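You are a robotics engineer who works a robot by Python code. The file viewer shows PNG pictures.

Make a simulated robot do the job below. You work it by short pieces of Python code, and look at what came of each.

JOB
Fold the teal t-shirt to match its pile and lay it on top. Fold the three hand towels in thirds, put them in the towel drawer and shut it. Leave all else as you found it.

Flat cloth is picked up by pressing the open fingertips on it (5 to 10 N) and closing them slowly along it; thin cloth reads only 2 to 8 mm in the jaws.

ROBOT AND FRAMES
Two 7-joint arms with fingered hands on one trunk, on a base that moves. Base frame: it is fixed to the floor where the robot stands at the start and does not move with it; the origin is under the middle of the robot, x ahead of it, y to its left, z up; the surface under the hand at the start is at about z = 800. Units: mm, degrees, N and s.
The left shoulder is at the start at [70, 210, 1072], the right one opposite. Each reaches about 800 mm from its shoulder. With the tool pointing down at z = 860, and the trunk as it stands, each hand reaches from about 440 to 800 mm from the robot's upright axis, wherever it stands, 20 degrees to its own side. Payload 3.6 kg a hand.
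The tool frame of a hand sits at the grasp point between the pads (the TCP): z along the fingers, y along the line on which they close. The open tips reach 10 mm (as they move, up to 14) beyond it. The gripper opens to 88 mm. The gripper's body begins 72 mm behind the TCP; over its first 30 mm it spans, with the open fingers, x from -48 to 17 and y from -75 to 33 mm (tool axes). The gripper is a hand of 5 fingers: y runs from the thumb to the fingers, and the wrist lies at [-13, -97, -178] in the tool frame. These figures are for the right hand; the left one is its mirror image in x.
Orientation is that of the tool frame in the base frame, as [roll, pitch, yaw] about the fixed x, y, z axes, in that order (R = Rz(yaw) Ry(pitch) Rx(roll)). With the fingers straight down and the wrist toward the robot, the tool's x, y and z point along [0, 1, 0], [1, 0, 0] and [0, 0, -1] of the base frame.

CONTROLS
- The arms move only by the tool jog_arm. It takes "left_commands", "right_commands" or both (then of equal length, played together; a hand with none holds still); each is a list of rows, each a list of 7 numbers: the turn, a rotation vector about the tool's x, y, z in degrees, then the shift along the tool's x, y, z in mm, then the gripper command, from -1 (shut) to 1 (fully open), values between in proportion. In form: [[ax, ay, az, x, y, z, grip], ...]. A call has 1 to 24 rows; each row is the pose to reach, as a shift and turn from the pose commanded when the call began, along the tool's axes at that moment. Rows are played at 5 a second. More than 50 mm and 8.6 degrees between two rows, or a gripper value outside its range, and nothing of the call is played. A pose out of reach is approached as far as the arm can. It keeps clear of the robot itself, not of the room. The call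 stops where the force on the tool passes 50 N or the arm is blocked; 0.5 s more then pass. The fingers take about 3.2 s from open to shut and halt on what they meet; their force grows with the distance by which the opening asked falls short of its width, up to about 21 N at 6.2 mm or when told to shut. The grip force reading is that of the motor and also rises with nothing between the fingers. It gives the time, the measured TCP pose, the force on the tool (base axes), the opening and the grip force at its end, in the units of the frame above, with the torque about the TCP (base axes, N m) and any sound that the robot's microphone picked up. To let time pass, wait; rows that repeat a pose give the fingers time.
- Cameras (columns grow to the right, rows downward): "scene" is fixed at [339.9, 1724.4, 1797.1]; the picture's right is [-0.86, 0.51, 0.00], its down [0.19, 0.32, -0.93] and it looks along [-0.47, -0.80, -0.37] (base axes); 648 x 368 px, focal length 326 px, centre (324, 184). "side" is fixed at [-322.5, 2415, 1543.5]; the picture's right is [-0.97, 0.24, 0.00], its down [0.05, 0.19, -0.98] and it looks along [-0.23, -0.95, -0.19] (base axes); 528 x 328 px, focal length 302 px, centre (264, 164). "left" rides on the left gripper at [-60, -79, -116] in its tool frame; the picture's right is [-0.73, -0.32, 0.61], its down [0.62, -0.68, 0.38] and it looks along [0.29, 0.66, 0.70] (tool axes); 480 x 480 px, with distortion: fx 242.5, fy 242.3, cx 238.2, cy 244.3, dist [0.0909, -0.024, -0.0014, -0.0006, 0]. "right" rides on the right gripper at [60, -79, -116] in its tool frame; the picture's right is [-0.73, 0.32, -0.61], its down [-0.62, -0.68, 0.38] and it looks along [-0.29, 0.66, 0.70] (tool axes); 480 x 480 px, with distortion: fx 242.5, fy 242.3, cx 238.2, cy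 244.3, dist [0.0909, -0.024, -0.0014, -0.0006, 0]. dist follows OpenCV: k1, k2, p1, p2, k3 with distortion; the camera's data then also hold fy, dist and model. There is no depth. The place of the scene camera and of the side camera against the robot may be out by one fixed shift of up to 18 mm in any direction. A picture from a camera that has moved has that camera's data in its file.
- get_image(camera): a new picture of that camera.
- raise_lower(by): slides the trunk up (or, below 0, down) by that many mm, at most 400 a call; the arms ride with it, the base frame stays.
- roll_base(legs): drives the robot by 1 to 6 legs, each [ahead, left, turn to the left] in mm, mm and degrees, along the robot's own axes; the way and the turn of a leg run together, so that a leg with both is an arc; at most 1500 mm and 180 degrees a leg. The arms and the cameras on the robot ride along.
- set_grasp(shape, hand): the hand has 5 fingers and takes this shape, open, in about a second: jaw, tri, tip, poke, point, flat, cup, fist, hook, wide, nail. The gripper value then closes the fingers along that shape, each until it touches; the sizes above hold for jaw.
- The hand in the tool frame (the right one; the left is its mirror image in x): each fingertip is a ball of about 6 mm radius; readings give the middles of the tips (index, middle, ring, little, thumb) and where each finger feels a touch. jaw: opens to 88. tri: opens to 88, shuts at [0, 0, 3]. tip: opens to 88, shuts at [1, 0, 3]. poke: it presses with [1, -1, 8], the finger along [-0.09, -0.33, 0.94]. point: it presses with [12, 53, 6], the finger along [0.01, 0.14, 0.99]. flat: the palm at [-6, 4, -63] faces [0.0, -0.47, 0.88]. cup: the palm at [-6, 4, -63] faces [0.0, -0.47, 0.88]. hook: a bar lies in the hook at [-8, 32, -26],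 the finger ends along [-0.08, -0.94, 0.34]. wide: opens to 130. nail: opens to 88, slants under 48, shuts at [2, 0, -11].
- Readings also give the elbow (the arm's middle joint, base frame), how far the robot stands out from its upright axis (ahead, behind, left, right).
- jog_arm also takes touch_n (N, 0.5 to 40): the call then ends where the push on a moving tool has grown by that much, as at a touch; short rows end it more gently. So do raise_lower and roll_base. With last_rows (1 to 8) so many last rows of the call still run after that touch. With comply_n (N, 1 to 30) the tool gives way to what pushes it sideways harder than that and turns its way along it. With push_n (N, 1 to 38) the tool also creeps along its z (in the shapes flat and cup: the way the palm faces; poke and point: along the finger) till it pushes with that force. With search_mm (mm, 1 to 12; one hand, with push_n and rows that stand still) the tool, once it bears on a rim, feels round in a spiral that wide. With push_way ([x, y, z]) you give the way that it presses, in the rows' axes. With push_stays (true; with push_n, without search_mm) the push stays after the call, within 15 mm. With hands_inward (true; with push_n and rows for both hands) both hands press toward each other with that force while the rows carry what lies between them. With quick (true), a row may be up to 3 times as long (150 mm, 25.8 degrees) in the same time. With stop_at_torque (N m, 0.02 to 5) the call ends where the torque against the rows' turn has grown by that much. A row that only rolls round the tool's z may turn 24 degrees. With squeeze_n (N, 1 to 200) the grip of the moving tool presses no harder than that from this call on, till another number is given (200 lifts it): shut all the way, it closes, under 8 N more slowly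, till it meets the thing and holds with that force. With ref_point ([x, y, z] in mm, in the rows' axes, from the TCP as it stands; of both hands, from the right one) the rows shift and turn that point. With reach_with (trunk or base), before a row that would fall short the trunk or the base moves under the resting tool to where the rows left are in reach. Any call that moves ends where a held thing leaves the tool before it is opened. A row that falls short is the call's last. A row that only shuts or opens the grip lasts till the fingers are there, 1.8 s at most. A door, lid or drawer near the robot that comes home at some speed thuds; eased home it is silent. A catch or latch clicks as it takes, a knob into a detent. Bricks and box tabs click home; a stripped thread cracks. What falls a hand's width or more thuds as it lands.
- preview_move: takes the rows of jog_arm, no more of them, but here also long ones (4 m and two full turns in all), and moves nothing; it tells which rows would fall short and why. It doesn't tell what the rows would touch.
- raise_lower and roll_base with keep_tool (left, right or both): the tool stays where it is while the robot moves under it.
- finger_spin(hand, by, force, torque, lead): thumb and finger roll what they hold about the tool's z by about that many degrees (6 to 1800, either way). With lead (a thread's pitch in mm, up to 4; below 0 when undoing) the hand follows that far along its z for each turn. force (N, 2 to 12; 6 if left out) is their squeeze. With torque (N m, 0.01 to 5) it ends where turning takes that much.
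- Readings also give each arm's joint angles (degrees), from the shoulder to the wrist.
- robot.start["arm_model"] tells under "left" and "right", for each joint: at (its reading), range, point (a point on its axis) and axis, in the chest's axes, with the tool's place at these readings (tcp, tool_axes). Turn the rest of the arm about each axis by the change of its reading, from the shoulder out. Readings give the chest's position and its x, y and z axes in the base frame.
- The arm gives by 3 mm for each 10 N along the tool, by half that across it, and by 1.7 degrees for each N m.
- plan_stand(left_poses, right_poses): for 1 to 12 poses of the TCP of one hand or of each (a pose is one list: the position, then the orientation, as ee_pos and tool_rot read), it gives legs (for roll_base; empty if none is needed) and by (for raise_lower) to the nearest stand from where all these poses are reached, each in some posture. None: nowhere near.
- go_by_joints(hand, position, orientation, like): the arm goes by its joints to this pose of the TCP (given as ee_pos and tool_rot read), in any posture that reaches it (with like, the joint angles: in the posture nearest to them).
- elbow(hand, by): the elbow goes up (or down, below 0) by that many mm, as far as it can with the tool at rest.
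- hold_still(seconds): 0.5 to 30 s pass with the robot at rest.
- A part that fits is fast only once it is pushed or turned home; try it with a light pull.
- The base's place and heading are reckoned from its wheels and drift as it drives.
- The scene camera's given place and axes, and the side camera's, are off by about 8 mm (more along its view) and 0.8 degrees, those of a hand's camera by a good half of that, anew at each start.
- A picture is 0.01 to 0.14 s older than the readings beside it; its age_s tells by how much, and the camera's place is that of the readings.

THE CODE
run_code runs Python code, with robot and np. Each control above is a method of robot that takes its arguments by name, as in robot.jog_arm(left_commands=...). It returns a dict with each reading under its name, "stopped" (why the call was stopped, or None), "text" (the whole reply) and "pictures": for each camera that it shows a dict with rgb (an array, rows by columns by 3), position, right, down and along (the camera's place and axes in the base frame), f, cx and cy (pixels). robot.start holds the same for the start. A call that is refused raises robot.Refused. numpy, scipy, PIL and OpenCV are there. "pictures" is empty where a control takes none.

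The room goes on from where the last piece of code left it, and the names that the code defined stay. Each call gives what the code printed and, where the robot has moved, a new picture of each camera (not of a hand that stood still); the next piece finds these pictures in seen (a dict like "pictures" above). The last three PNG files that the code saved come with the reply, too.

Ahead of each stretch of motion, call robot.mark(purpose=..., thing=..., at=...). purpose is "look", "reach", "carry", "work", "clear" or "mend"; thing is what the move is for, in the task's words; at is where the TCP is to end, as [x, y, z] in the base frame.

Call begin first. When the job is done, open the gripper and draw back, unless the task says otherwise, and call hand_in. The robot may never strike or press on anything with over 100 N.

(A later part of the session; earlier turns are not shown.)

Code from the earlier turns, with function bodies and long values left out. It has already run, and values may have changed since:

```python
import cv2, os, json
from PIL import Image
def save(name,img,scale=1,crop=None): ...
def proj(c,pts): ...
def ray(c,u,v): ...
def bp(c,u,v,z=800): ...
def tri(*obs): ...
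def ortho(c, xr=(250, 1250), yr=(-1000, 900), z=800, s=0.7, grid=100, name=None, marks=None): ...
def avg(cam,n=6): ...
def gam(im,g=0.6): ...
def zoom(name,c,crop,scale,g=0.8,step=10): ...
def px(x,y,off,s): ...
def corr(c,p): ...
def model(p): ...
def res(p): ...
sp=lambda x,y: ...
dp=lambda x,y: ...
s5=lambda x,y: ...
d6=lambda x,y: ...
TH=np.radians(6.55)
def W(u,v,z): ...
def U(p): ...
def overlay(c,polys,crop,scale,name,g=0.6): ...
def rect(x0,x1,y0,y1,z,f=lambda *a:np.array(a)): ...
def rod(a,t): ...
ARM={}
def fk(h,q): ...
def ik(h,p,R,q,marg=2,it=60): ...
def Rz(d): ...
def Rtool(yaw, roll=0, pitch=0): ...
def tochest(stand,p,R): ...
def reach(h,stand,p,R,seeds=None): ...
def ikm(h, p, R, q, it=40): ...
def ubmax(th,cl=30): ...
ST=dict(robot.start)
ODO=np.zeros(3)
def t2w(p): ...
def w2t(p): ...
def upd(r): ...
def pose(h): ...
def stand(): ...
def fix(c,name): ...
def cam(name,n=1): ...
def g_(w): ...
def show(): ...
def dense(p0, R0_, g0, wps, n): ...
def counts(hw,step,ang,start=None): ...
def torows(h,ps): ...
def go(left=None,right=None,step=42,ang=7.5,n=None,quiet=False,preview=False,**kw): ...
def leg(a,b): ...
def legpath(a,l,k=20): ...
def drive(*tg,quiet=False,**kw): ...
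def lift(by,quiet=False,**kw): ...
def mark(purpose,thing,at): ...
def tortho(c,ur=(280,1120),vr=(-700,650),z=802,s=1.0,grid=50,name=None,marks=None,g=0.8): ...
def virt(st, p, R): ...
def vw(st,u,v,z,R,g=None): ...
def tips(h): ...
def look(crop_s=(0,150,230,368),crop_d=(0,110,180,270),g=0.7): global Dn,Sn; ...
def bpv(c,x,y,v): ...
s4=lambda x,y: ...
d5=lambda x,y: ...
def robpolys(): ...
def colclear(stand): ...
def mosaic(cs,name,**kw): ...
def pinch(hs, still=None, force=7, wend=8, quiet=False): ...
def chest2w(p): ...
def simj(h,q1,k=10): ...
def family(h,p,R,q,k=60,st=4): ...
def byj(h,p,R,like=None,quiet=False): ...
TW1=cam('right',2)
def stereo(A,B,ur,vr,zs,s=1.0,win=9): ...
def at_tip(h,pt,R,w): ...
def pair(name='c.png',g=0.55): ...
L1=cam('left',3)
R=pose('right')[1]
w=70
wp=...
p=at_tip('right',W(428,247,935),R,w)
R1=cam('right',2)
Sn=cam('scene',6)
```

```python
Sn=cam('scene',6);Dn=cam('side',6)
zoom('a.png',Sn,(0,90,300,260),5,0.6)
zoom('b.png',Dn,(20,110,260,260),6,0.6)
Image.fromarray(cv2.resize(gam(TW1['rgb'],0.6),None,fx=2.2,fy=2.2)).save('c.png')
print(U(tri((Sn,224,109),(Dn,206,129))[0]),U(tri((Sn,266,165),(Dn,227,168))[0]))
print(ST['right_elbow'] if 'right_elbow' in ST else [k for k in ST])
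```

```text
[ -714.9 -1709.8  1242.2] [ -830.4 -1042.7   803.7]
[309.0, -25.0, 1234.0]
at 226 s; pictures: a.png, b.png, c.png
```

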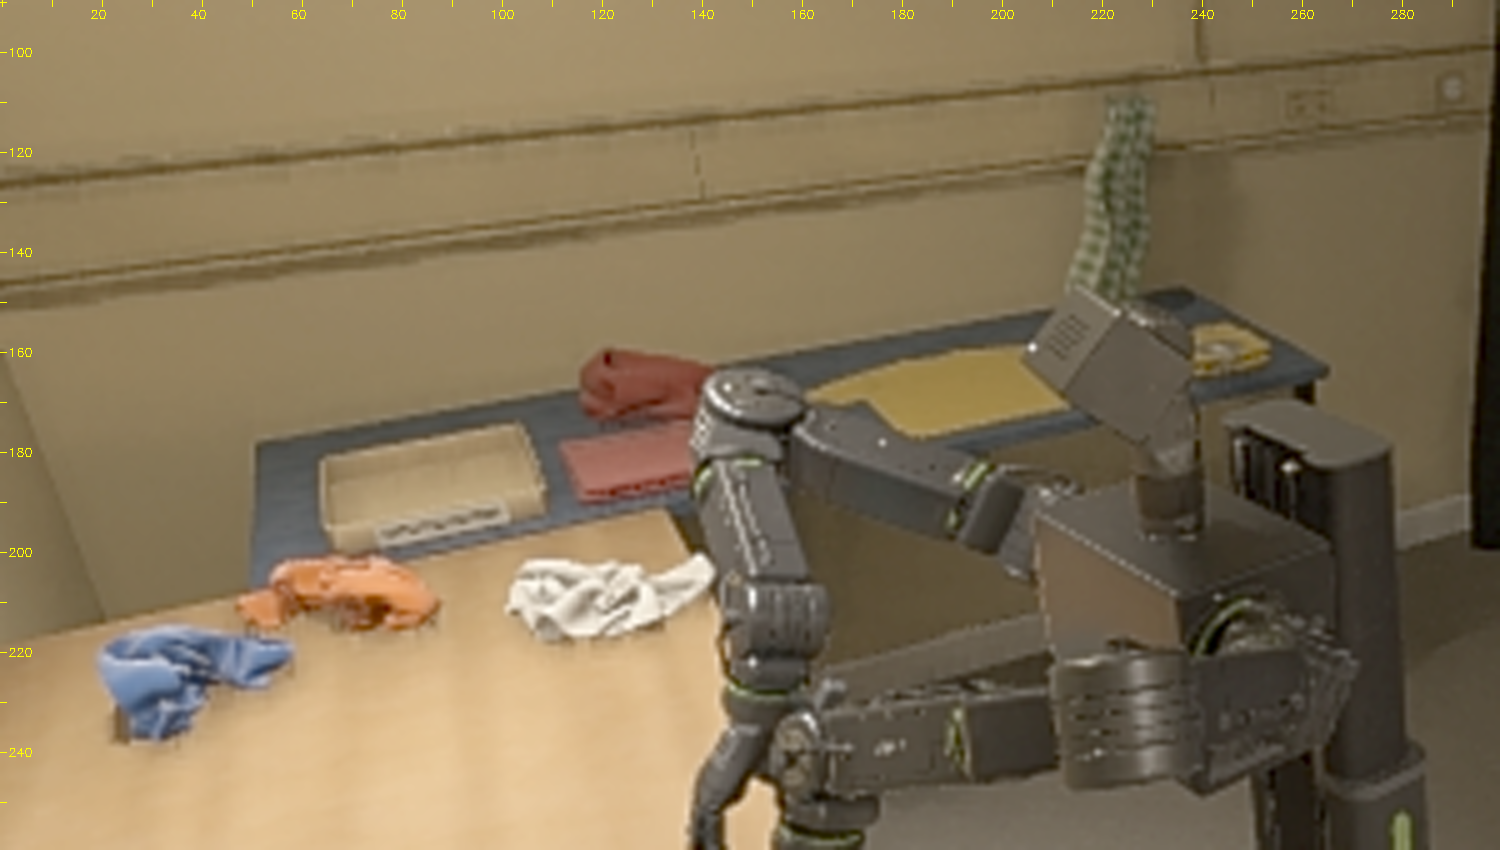

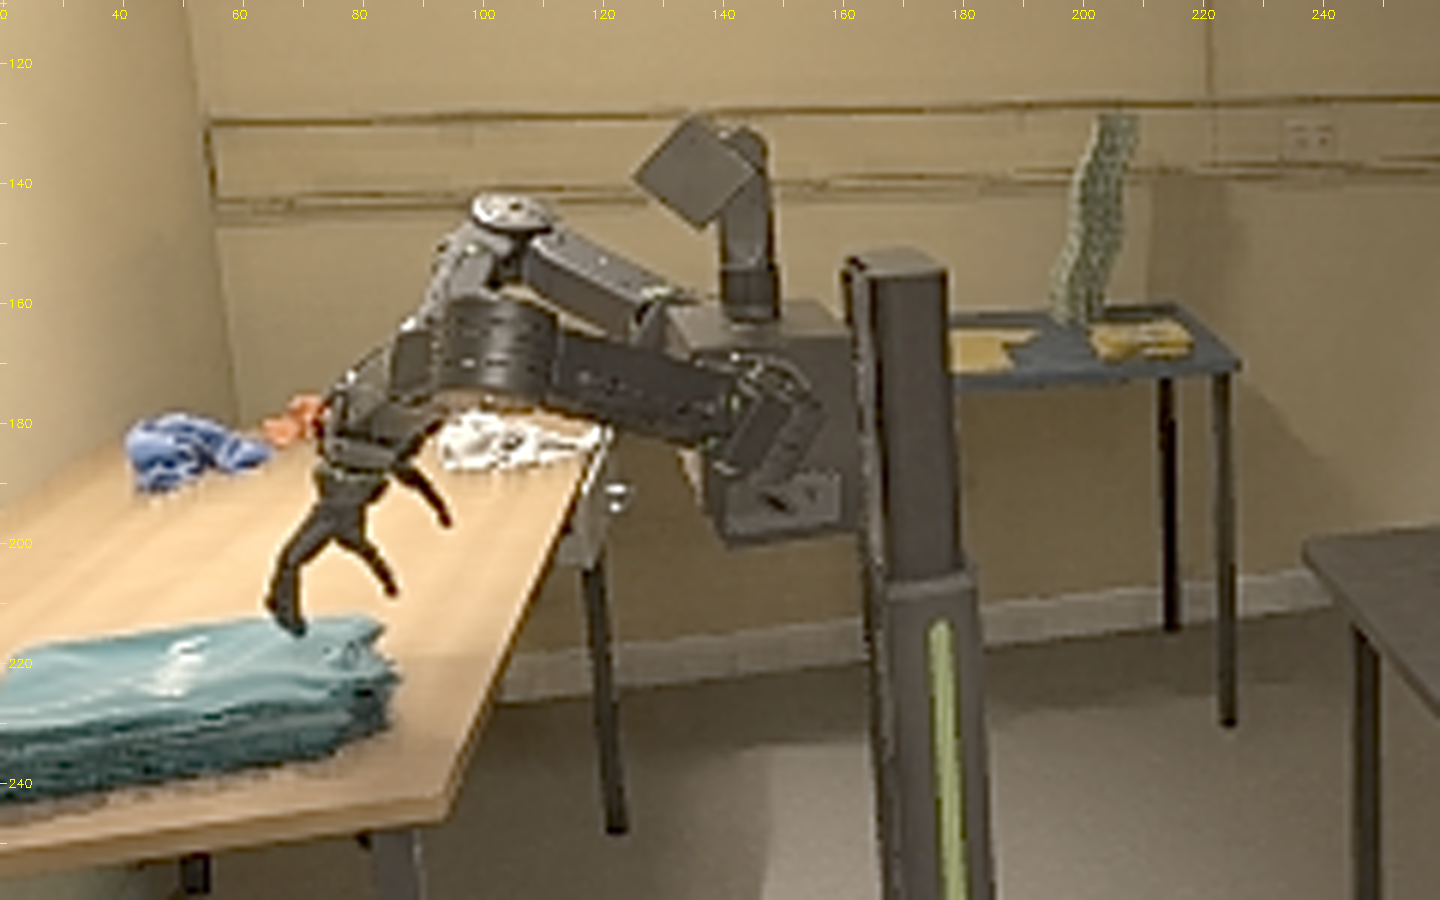

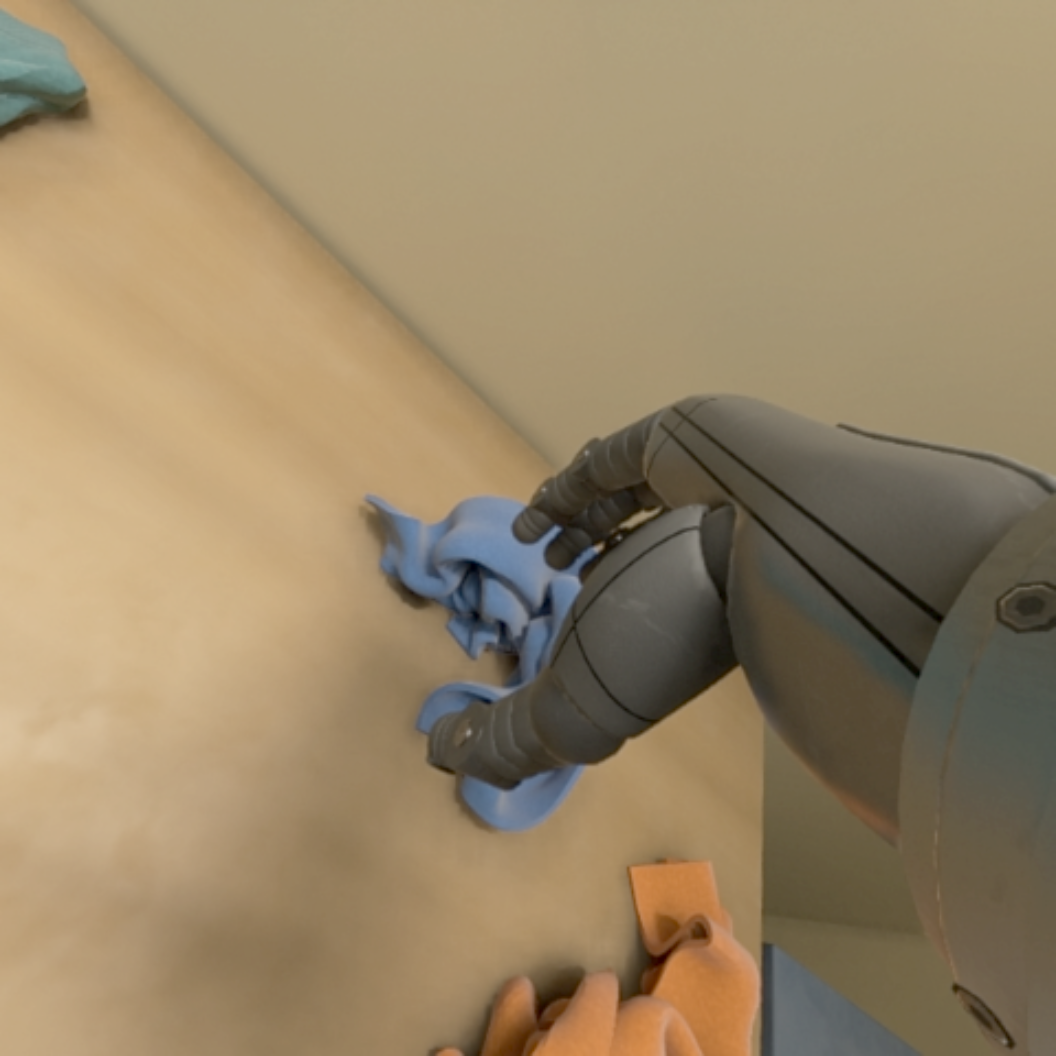

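```python
mark('reach','hand towel (white)',W(390,-600,940))
drive((-75,-700,0))
L1=cam('left',4);R1=cam('right',4)
Image.fromarray(np.hstack([cv2.resize(gam(c['rgb'],0.7),None,fx=1.9,fy=1.9,interpolation=cv2.INTER_CUBIC) for c in(L1,R1)])).save('a.png')
mosaic([L1,R1],'b.png',ur=(240,700),vr=(-950,-520),z=815,s=2,g=0.8)
```

```text
t 230.9 stopped None stand [ -63.4 -682.3    0.  1103.1]
left [ 394.9 -582.3  940.1] yaw 1 z [-0.28, -0.0, -0.96] F [-1.1 -0.5 -0.5] w 69.4 gf 0.0 q [122, 35, -120, 118, 87, -65, 82]
right [ 348.8 -794.8  948.7] yaw 1 z [-0.27, -0.0, -0.96] F [-0.  -0.3  0.6] w 70.2 gf 0.1 q [125, 41, -119, 129, 86, -68, 85]
at 231 s; pictures: scene, right, left, side, a.png, b.png
```

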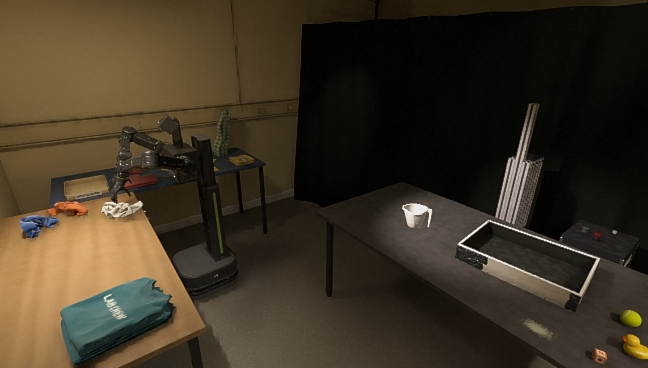

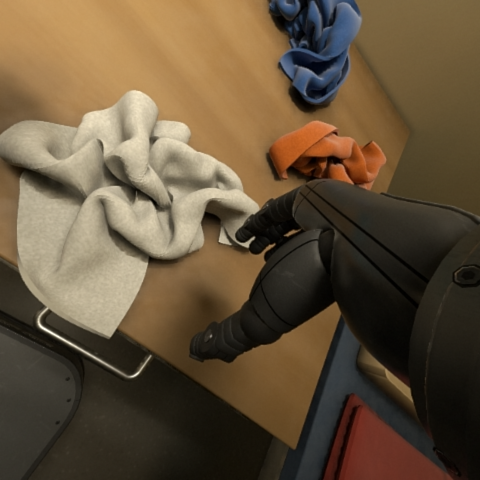

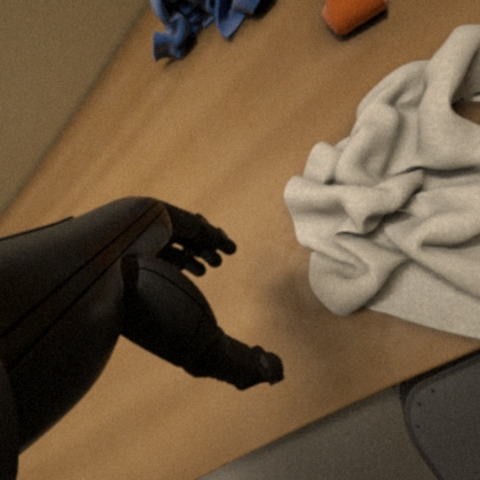

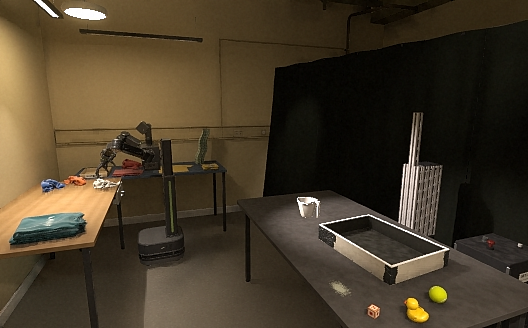

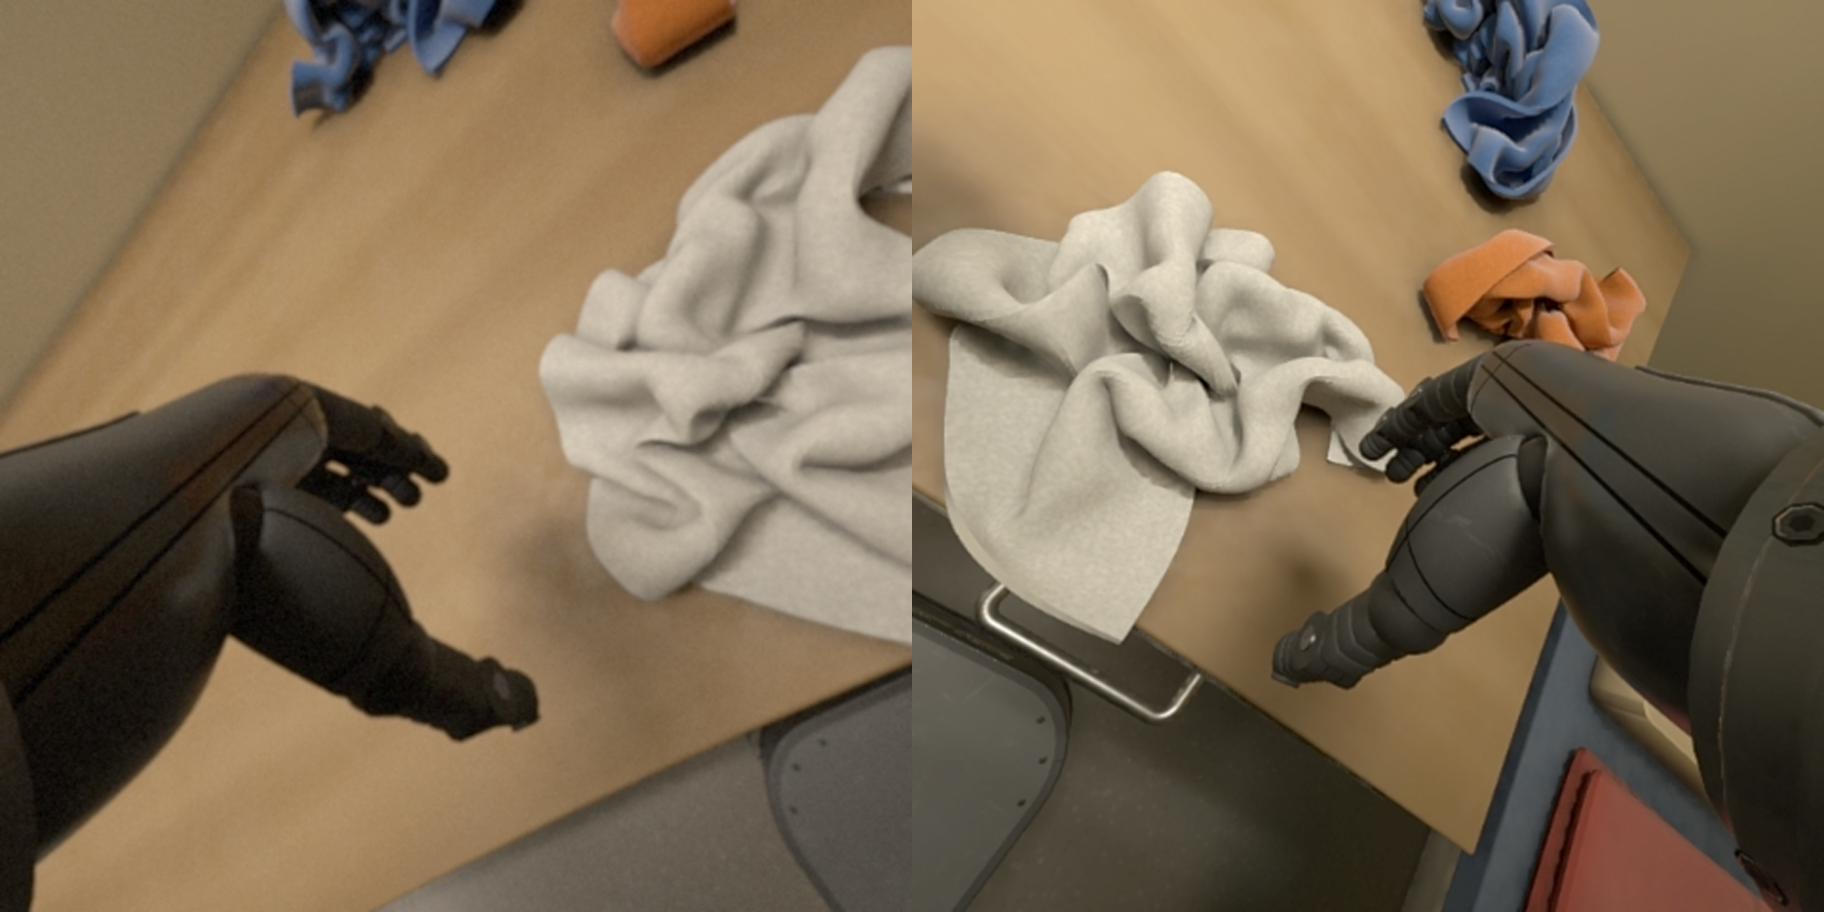

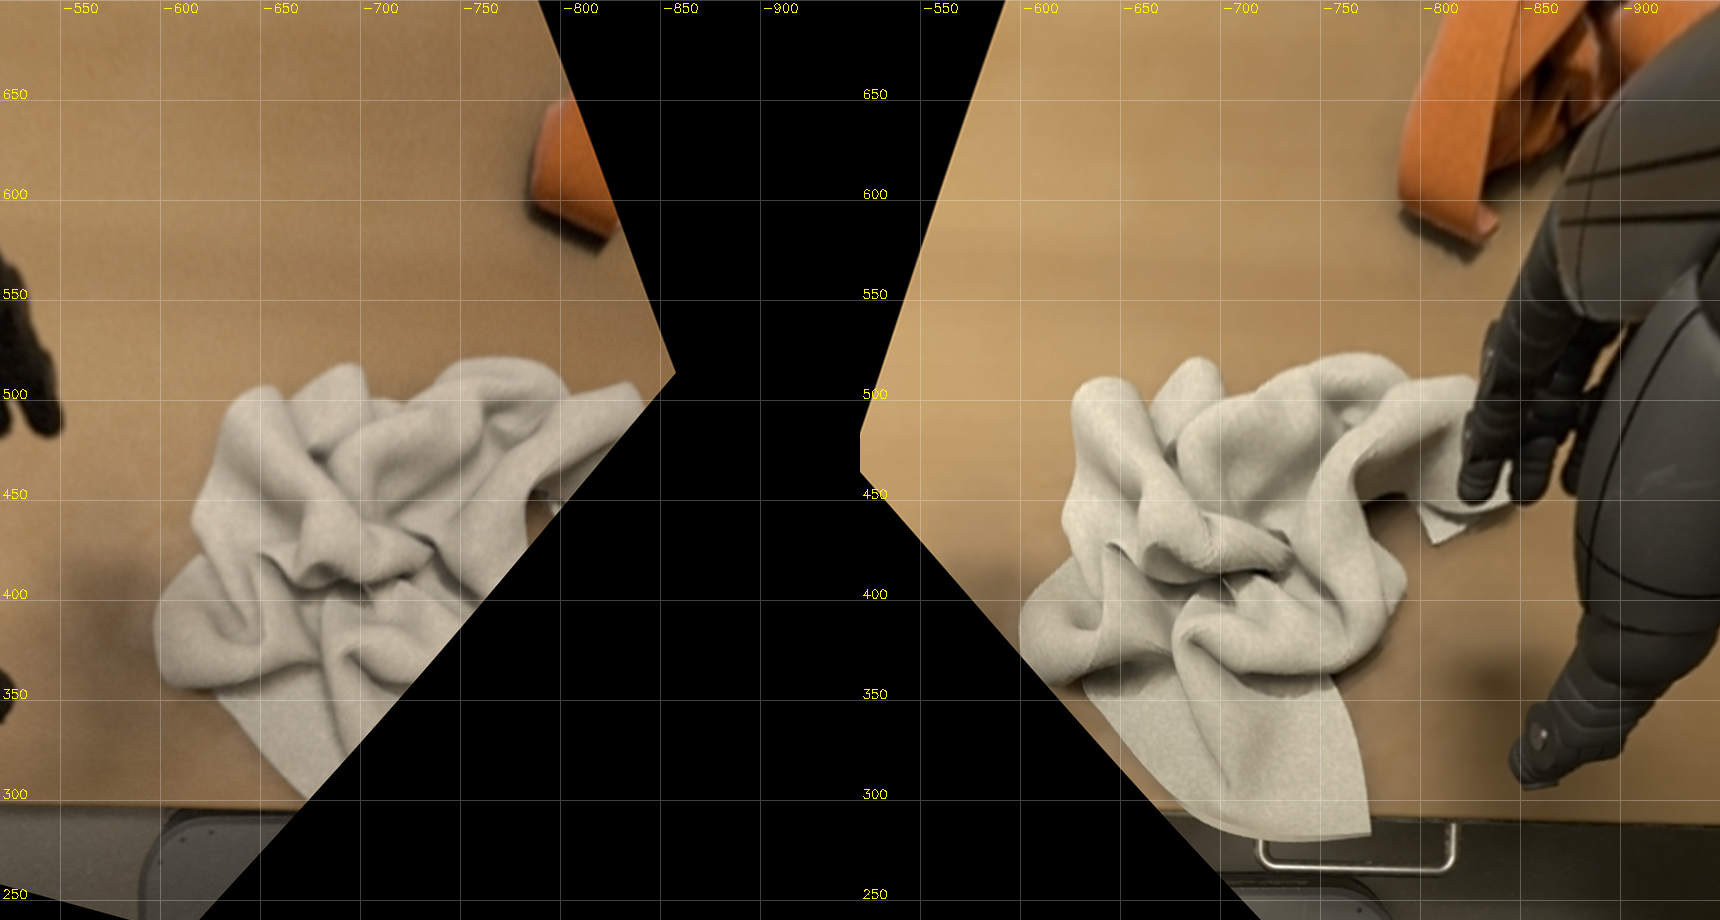

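```python
print(ODO)
E=[bp(L1,375/1.9,911/1.9,800),bp(L1,910/1.9,661/1.9,800),bp(R1,(1140-912)/1.9,625/1.9,800),bp(R1,(1475-912)/1.9,852/1.9,800),bp(R1,(1690-912)/1.9,250/1.9,800),bp(R1,(1560-912)/1.9,600/1.9,800)]
for p in E:print(U(p).round(1))
zoom('a.png',R1,(0,70,290,350),5,1.3)
zoom('b.png',L1,(270,10,480,350),4,1.3)
zoom('c.png',R1,(250,0,420,200),6,0.8)
```

```text
[-14.7  14.4   0. ]
[ 298.1 -358.1  800. ]
[ 291.8 -670.7  800. ]
[ 292.9 -780.   800. ]
[  287.5 -1048.4   800. ]
[ 1033.2 -1063.9   800. ]
[  478.5 -1054.2   800. ]
at 231 s; pictures: a.png, b.png, c.png
```

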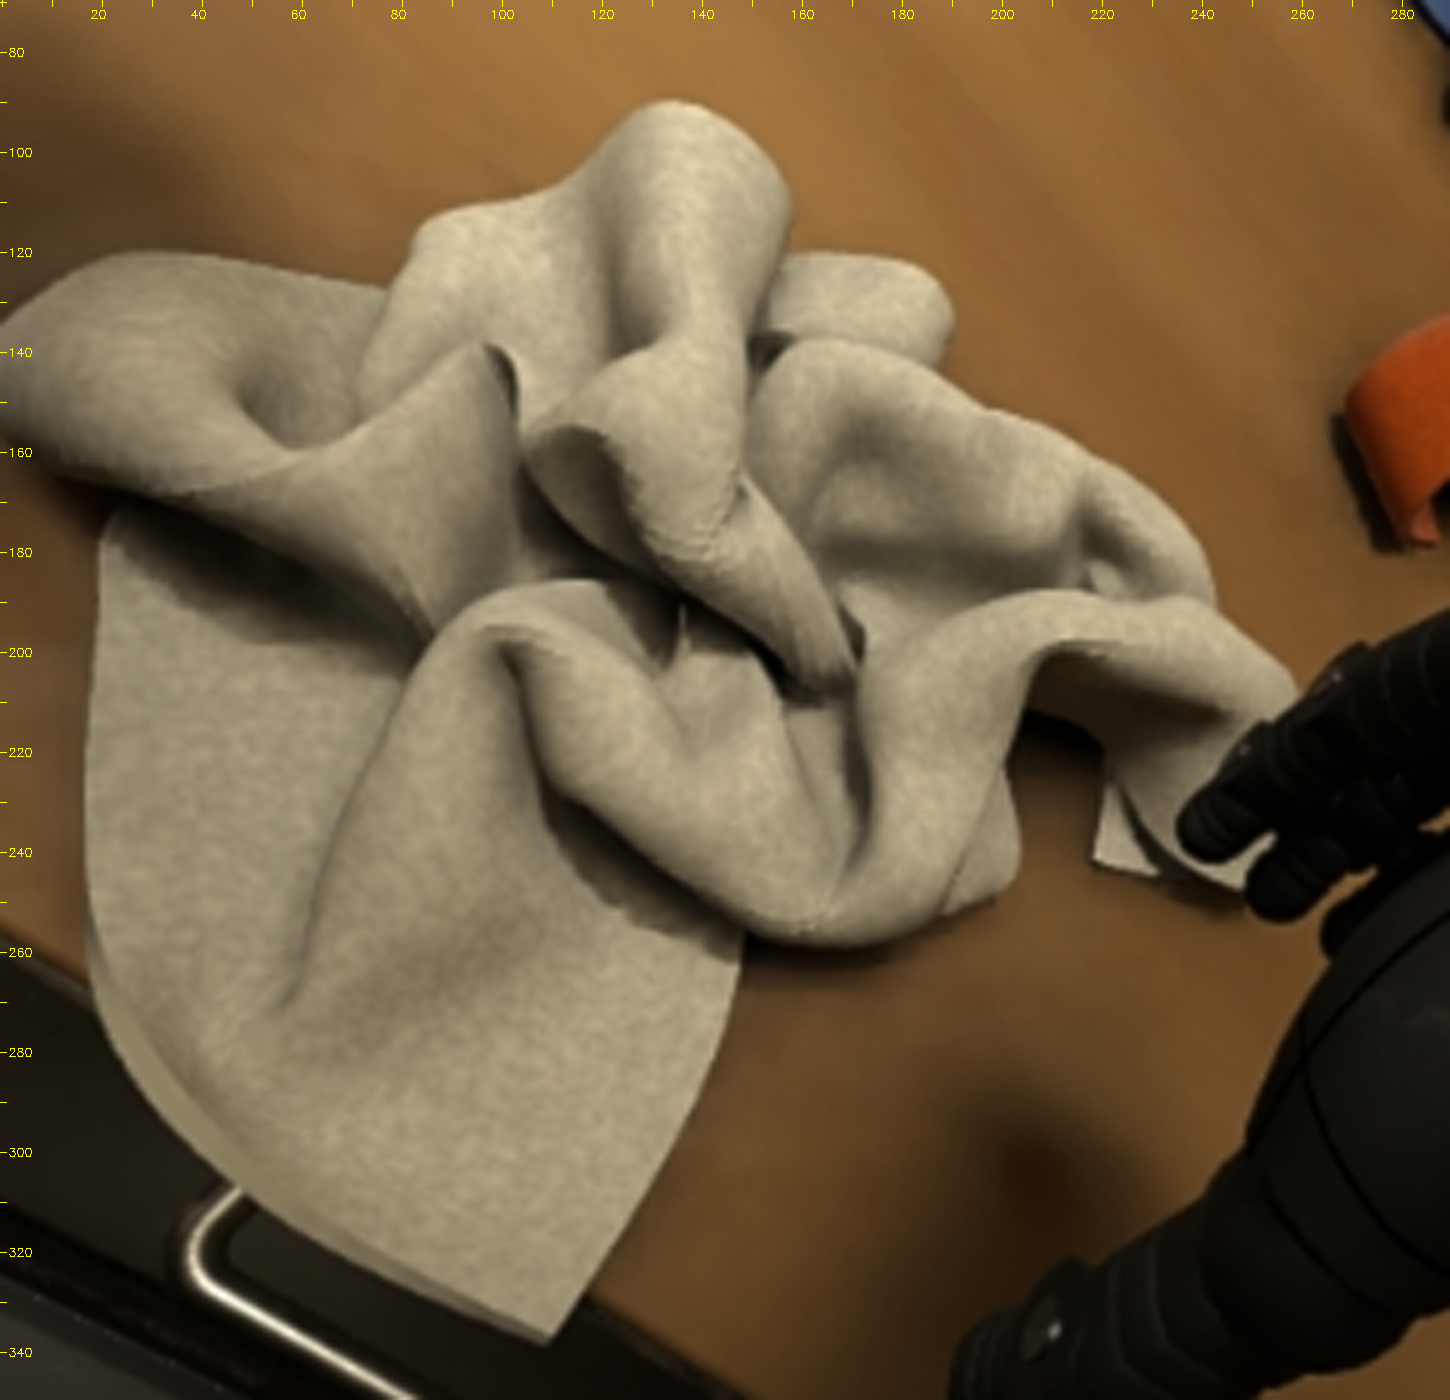

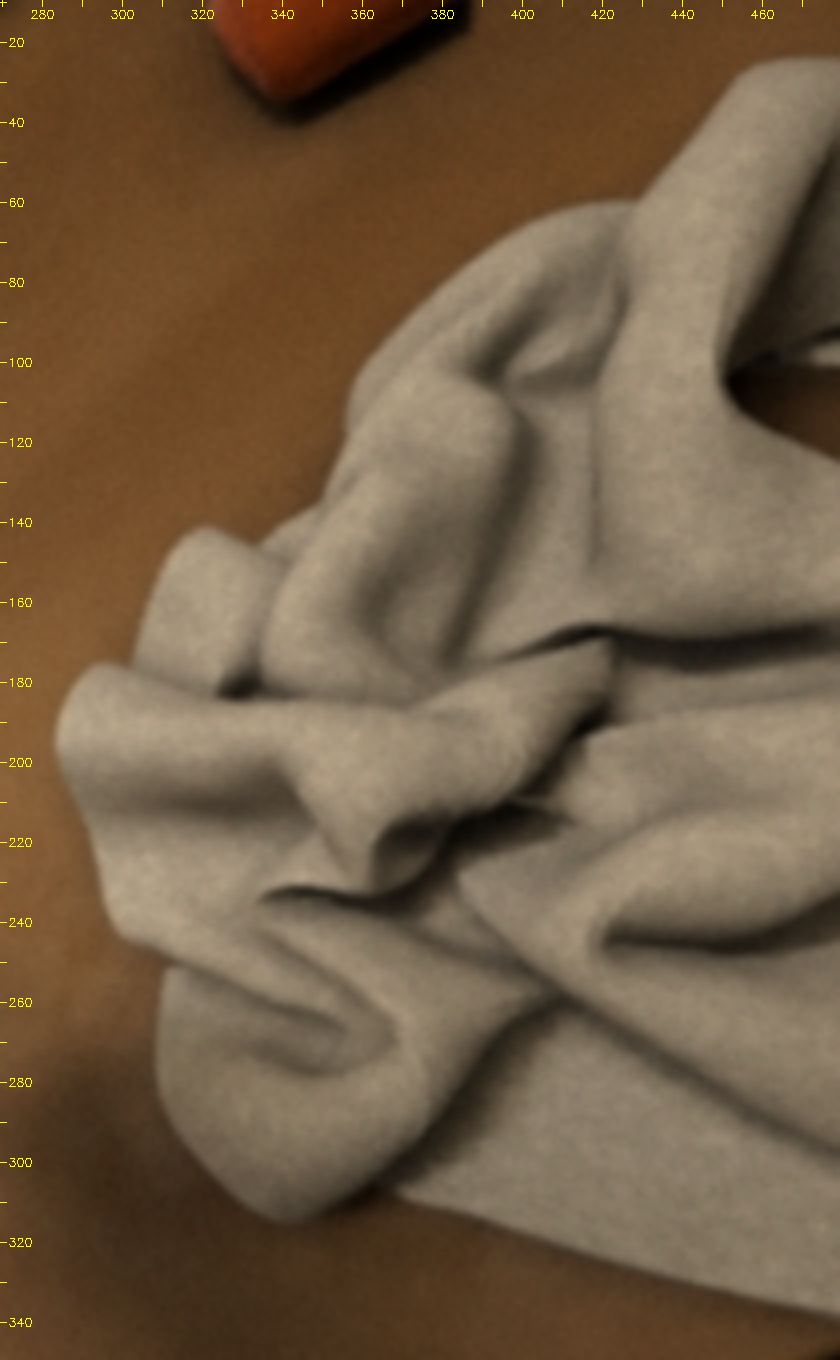

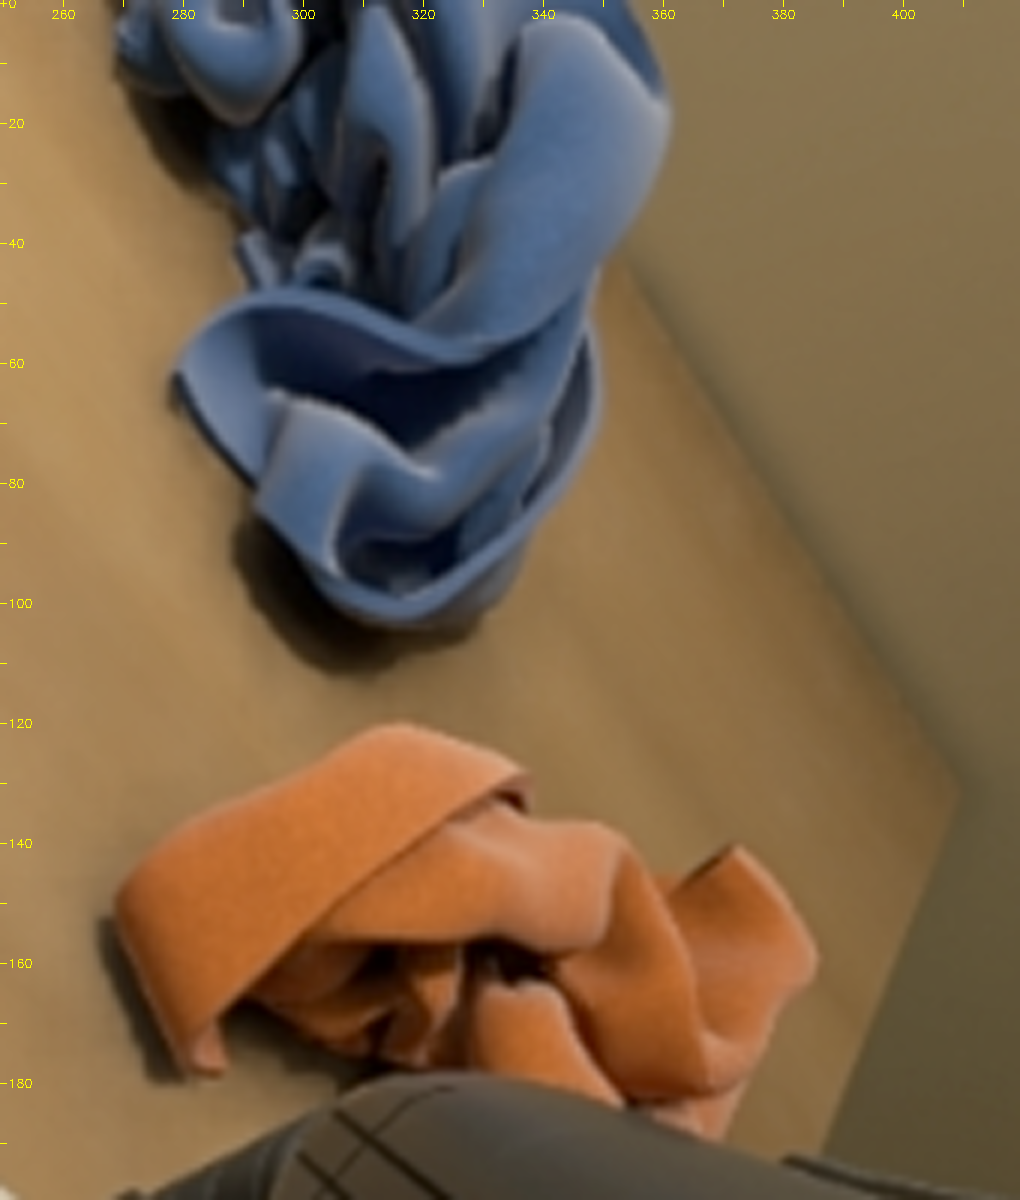

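```python
Sn=cam('scene',8);Dn=cam('side',8)
im=Sn['rgb'].copy()
def projt(c,u,v,z): return proj(c,W(u,v,z))
zoom('a.png',Sn,(90,160,190,260),11,0.7)
img=np.array(Image.open('a.png'))
for p in E[:4]+list(tips('left'))+list(tips('right')):
    q=np.ravel(proj(Sn,p));cv2.circle(img,(int((q[0]-90+.5)*11),int((q[1]-160+.5)*11)),3,(255,0,0),-1)
for v in(-1055,-800,-600,-358):
    q=np.ravel(proj(Sn,W(312,v,800)));cv2.circle(img,(int((q[0]-90+.5)*11),int((q[1]-160+.5)*11)),3,(0,255,0),-1)
Image.fromarray(img).save('a.png')
```

```text
at 231 s; pictures: a.png
```

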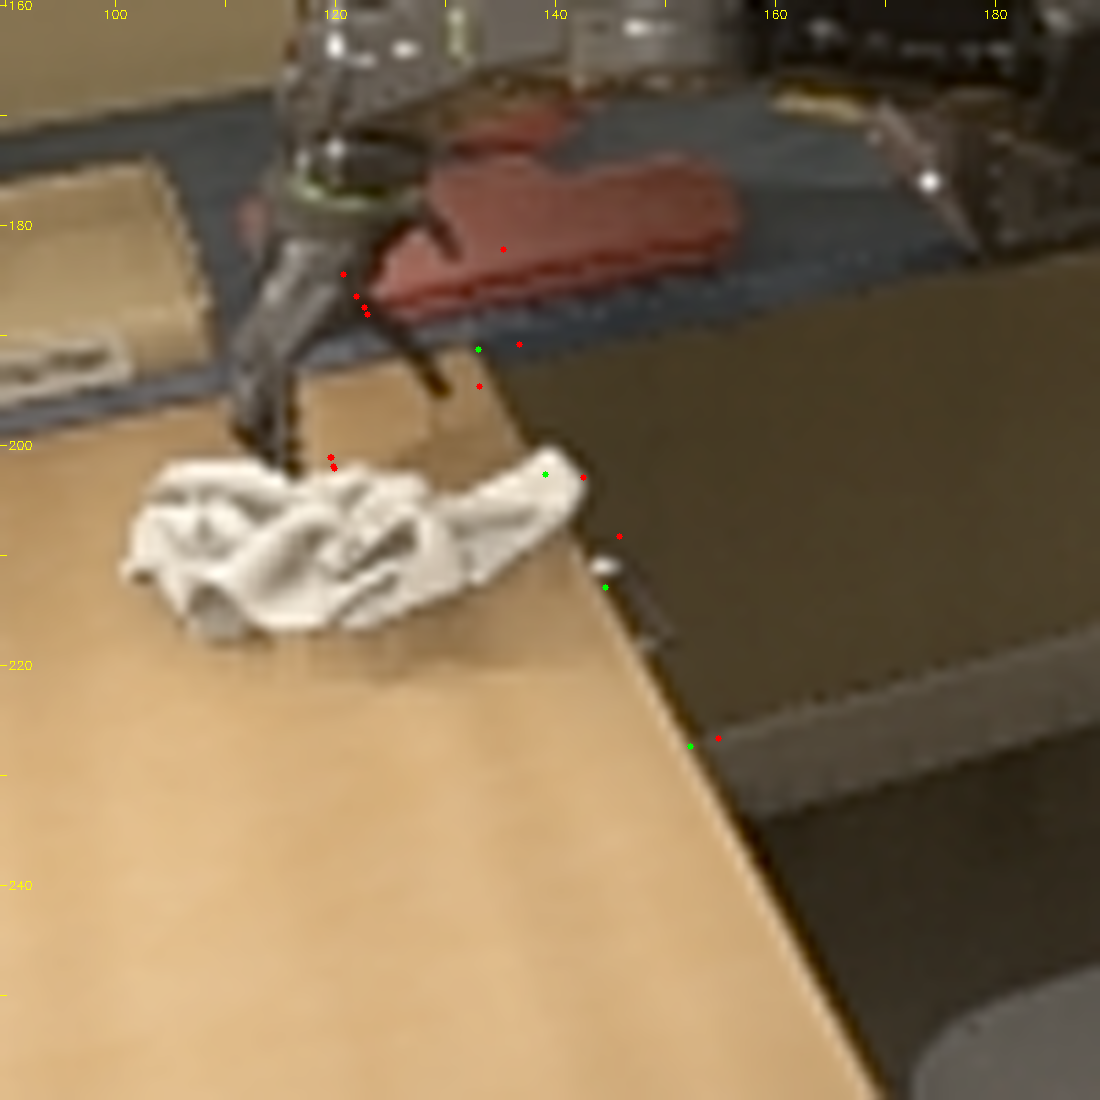

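```python
def reanchor(m,t,d=0):
    ODO[:2]=(Rz(d)@(np.r_[ODO[:2],0]-np.r_[m[:2],0])+np.r_[t[:2],0])[:2];ODO[2]+=d
reanchor(W(287.5,-1048.4,0),W(312,-1055,0),1.0)
L1=cam('left',4);R1=cam('right',4);show()
mosaic([R1],'b.png',ur=(260,560),vr=(-900,-580),z=803,s=3.5,g=1.2,grid=20)
```

```text
t 230.9 stopped None stand [ -45.2 -695.1    1.  1103.1]
left [ 411.3 -587.1  940.1] yaw 2 z [-0.28, -0.01, -0.96] F [-1.1 -0.5 -0.5] w 69.4 gf 0.0 q [122, 35, -120, 118, 87, -65, 82]
right [ 368.8 -800.3  948.7] yaw 2 z [-0.27, -0.01, -0.96] F [-0.  -0.3  0.6] w 70.2 gf 0.1 q [125, 41, -119, 129, 86, -68, 85]
at 231 s; pictures: b.png
```

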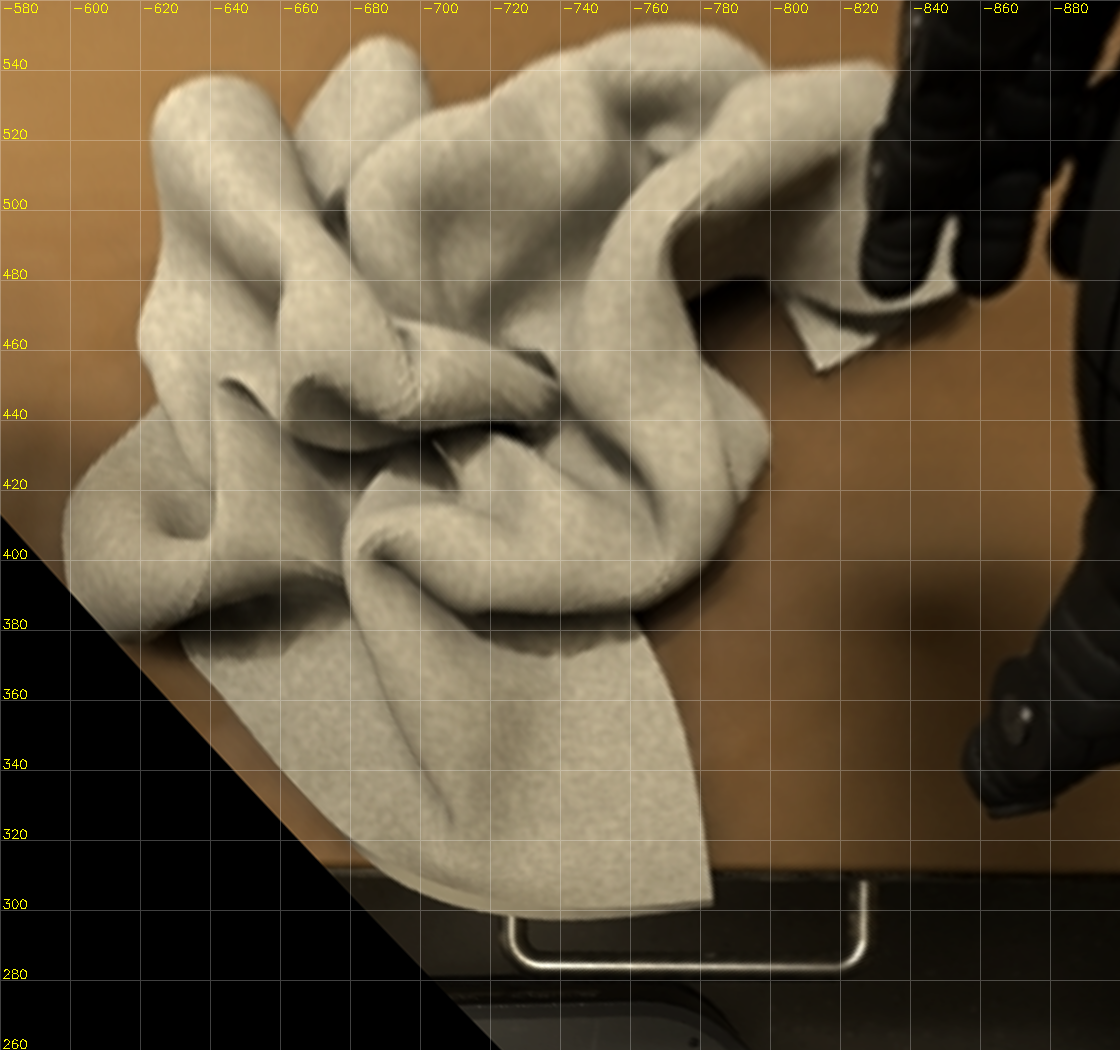

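```python
print(ARM['left']['lim'].tolist())
Q0=[112,34,-125,112,77,-58,82]
def Rc(yaw,roll=0,pitch=0): return Rz(-np.degrees(TH))@Rtool(yaw,roll,pitch)
def marg(h,p,R,q=Q0):
    q,e,m=ikm(h,np.array(p,float),R,q,it=22);return m,q
xs=[340,400,460,520,580,640,700,760]
for yaw in(0,25,45,-30):
    print('yaw',yaw,xs)
    for y in(-50,50,150,250,350):
        print(y,[int(round(max(-9,marg('left',(x,y,-290),Rc(yaw))[0]))) for x in xs])
for pitch in(0,-30,16):
    print('pitch',pitch,xs)
    for z in(-400,-300,-200,-100,0,100,200):
        print(z,[int(round(max(-9,marg('left',(x,150,z),Rc(0,0,pitch))[0]))) for x in xs])
```

```text
[[-66.0, 170.0], [-23.0, 147.0], [-147.0, 147.0], [2.0, 144.0], [-164.0, 164.0], [-81.0, 81.0], [-172.0, 172.0]]
yaw 0 [340, 400, 460, 520, 580, 640, 700, 760]
-50 [11, 16, 18, 21, 24, 23, 5, -9]
50 [3, 12, 16, 21, 26, 30, 31, -9]
150 [-9, 5, 17, 23, 29, 32, 36, -9]
250 [-9, 5, 17, 29, 33, 37, 40, -9]
350 [3, 13, 24, 37, 40, 42, 43, -9]
yaw 25 [340, 400, 460, 520, 580, 640, 700, 760]
-50 [5, 9, 12, 14, 14, 12, -9, -9]
50 [6, 10, 12, 14, 17, 19, 21, -9]
150 [-9, 5, 10, 14, 18, 22, 26, -9]
250 [-9, 5, 11, 16, 21, 25, 29, -9]
350 [-5, 10, 18, 22, 27, 31, 35, -9]
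yaw 45 [340, 400, 460, 520, 580, 640, 700, 760]
-50 [2, 5, 7, 7, 6, 0, -9, -9]
50 [-4, 9, 10, 11, 12, 12, -7, -9]
150 [-3, 5, 7, 10, 12, 14, 17, -9]
250 [-9, 1, 6, 10, 14, 17, 21, -9]
350 [-9, 3, 8, 13, 17, 22, 26, -9]
yaw -30 [340, 400, 460, 520, 580, 640, 700, 760]
-50 [13, 23, 28, 32, 36, 30, 10, -9]
50 [1, 12, 24, 34, 38, 42, 34, -9]
150 [-9, 8, 20, 34, 42, 43, 43, -9]
250 [1, 12, 24, 37, 44, 44, 42, -9]
350 [12, 22, 33, 45, 44, 42, 19, -9]
pitch 0 [340, 400, 460, 520, 580, 640, 700, 760]
-400 [4, 13, 20, 27, 33, 39, 38, -9]
-300 [-9, 6, 18, 23, 28, 33, 37, -9]
-200 [-9, 0, 13, 22, 26, 29, 32, 21]
-100 [-9, 3, 15, 21, 24, 25, 27, 9]
0 [3, 12, 17, 19, 21, 22, 20, -9]
100 [-6, 4, 9, 14, 15, 14, -3, -9]
200 [-9, -9, 3, 7, 5, -8, -9, -9]
pitch -30 [340, 400, 460, 520, 580, 640, 700, 760]
-400 [16, 20, 15, 18, 27, 36, 46, 19]
-300 [-9, 3, 10, 10, 18, 26, 35, 45]
-200 [-9, -9, -6, 6, 16, 24, 32, 42]
-100 [-9, -9, -9, 9, 18, 25, 32, 39]
0 [-9, -9, 2, 13, 22, 27, 32, 38]
100 [-7, 5, 11, 17, 23, 27, 32, 36]
200 [-9, 2, 8, 15, 20, 25, 29, -3]
pitch 16 [340, 400, 460, 520, 580, 640, 700, 760]
-400 [15, 21, 25, 29, 32, 34, -9, -9]
-300 [3, 15, 22, 25, 27, 28, 19, -9]
-200 [-7, 11, 20, 22, 23, 23, 20, -9]
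-100 [3, 15, 18, 19, 19, 17, 9, -9]
0 [7, 10, 13, 13, 12, 9, -9, -9]
100 [-9, 2, 5, 5, 1, -9, -9, -9]
200 [-9, -9, -9, -9, -9, -9, -9, -9]
at 231 s; pictures: none, as the robot has not moved
```

```python
mark('reach','hand towel (white)',W(345,-740,820))
drive((-150,-740,0))
L1=cam('left',3);R1=cam('right',3)
RA=Rtool(48);pA=W(345,-741,850)
pr=chest2w((490,-250,-110));
go(left=[(W(345,-715,900),Rtool(36,0,3),g_(58)),(pA,RA,g_(56))],right=[(chest2w((470,-230,-125)),Rtool(24,0,3),None),(pr,Rtool(32),None)],preview=True)
mosaic([L1,R1],'b.png',ur=(260,560),vr=(-900,-580),z=803,s=2.5,g=1.2,grid=20)
```

```text
t 232.5 stopped None stand [-146.6 -743.9    0.  1103.1]
left [ 307.2 -642.   941.1] yaw 1 z [-0.27, -0.0, -0.96] F [-0.6 -0.1 -0.1] w 69.4 gf 0.0 q [122, 35, -120, 118, 87, -65, 82]
right [ 261.  -854.4  949.5] yaw 1 z [-0.27, -0.0, -0.96] F [0.2 0.3 0.8] w 70.2 gf 0.1 q [125, 41, -119, 129, 86, -68, 85]
7 every row is in reach
left fingertips at the last pose, as now bent (base frame): [[452.0, -677.0, 845.0], [441.0, -669.0, 845.0], [430.0, -660.0, 849.0], [419.0, -654.0, 861.0], [399.0, -741.0, 847.0]]
right fingertips at the last pose, as now bent (base frame): [[476.0, -929.0, 989.0], [484.0, -940.0, 989.0], [493.0, -951.0, 992.0], [501.0, -961.0, 1004.0], [413.0, -983.0, 989.0]]
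at 232 s; pictures: scene, right, left, side, b.png
```

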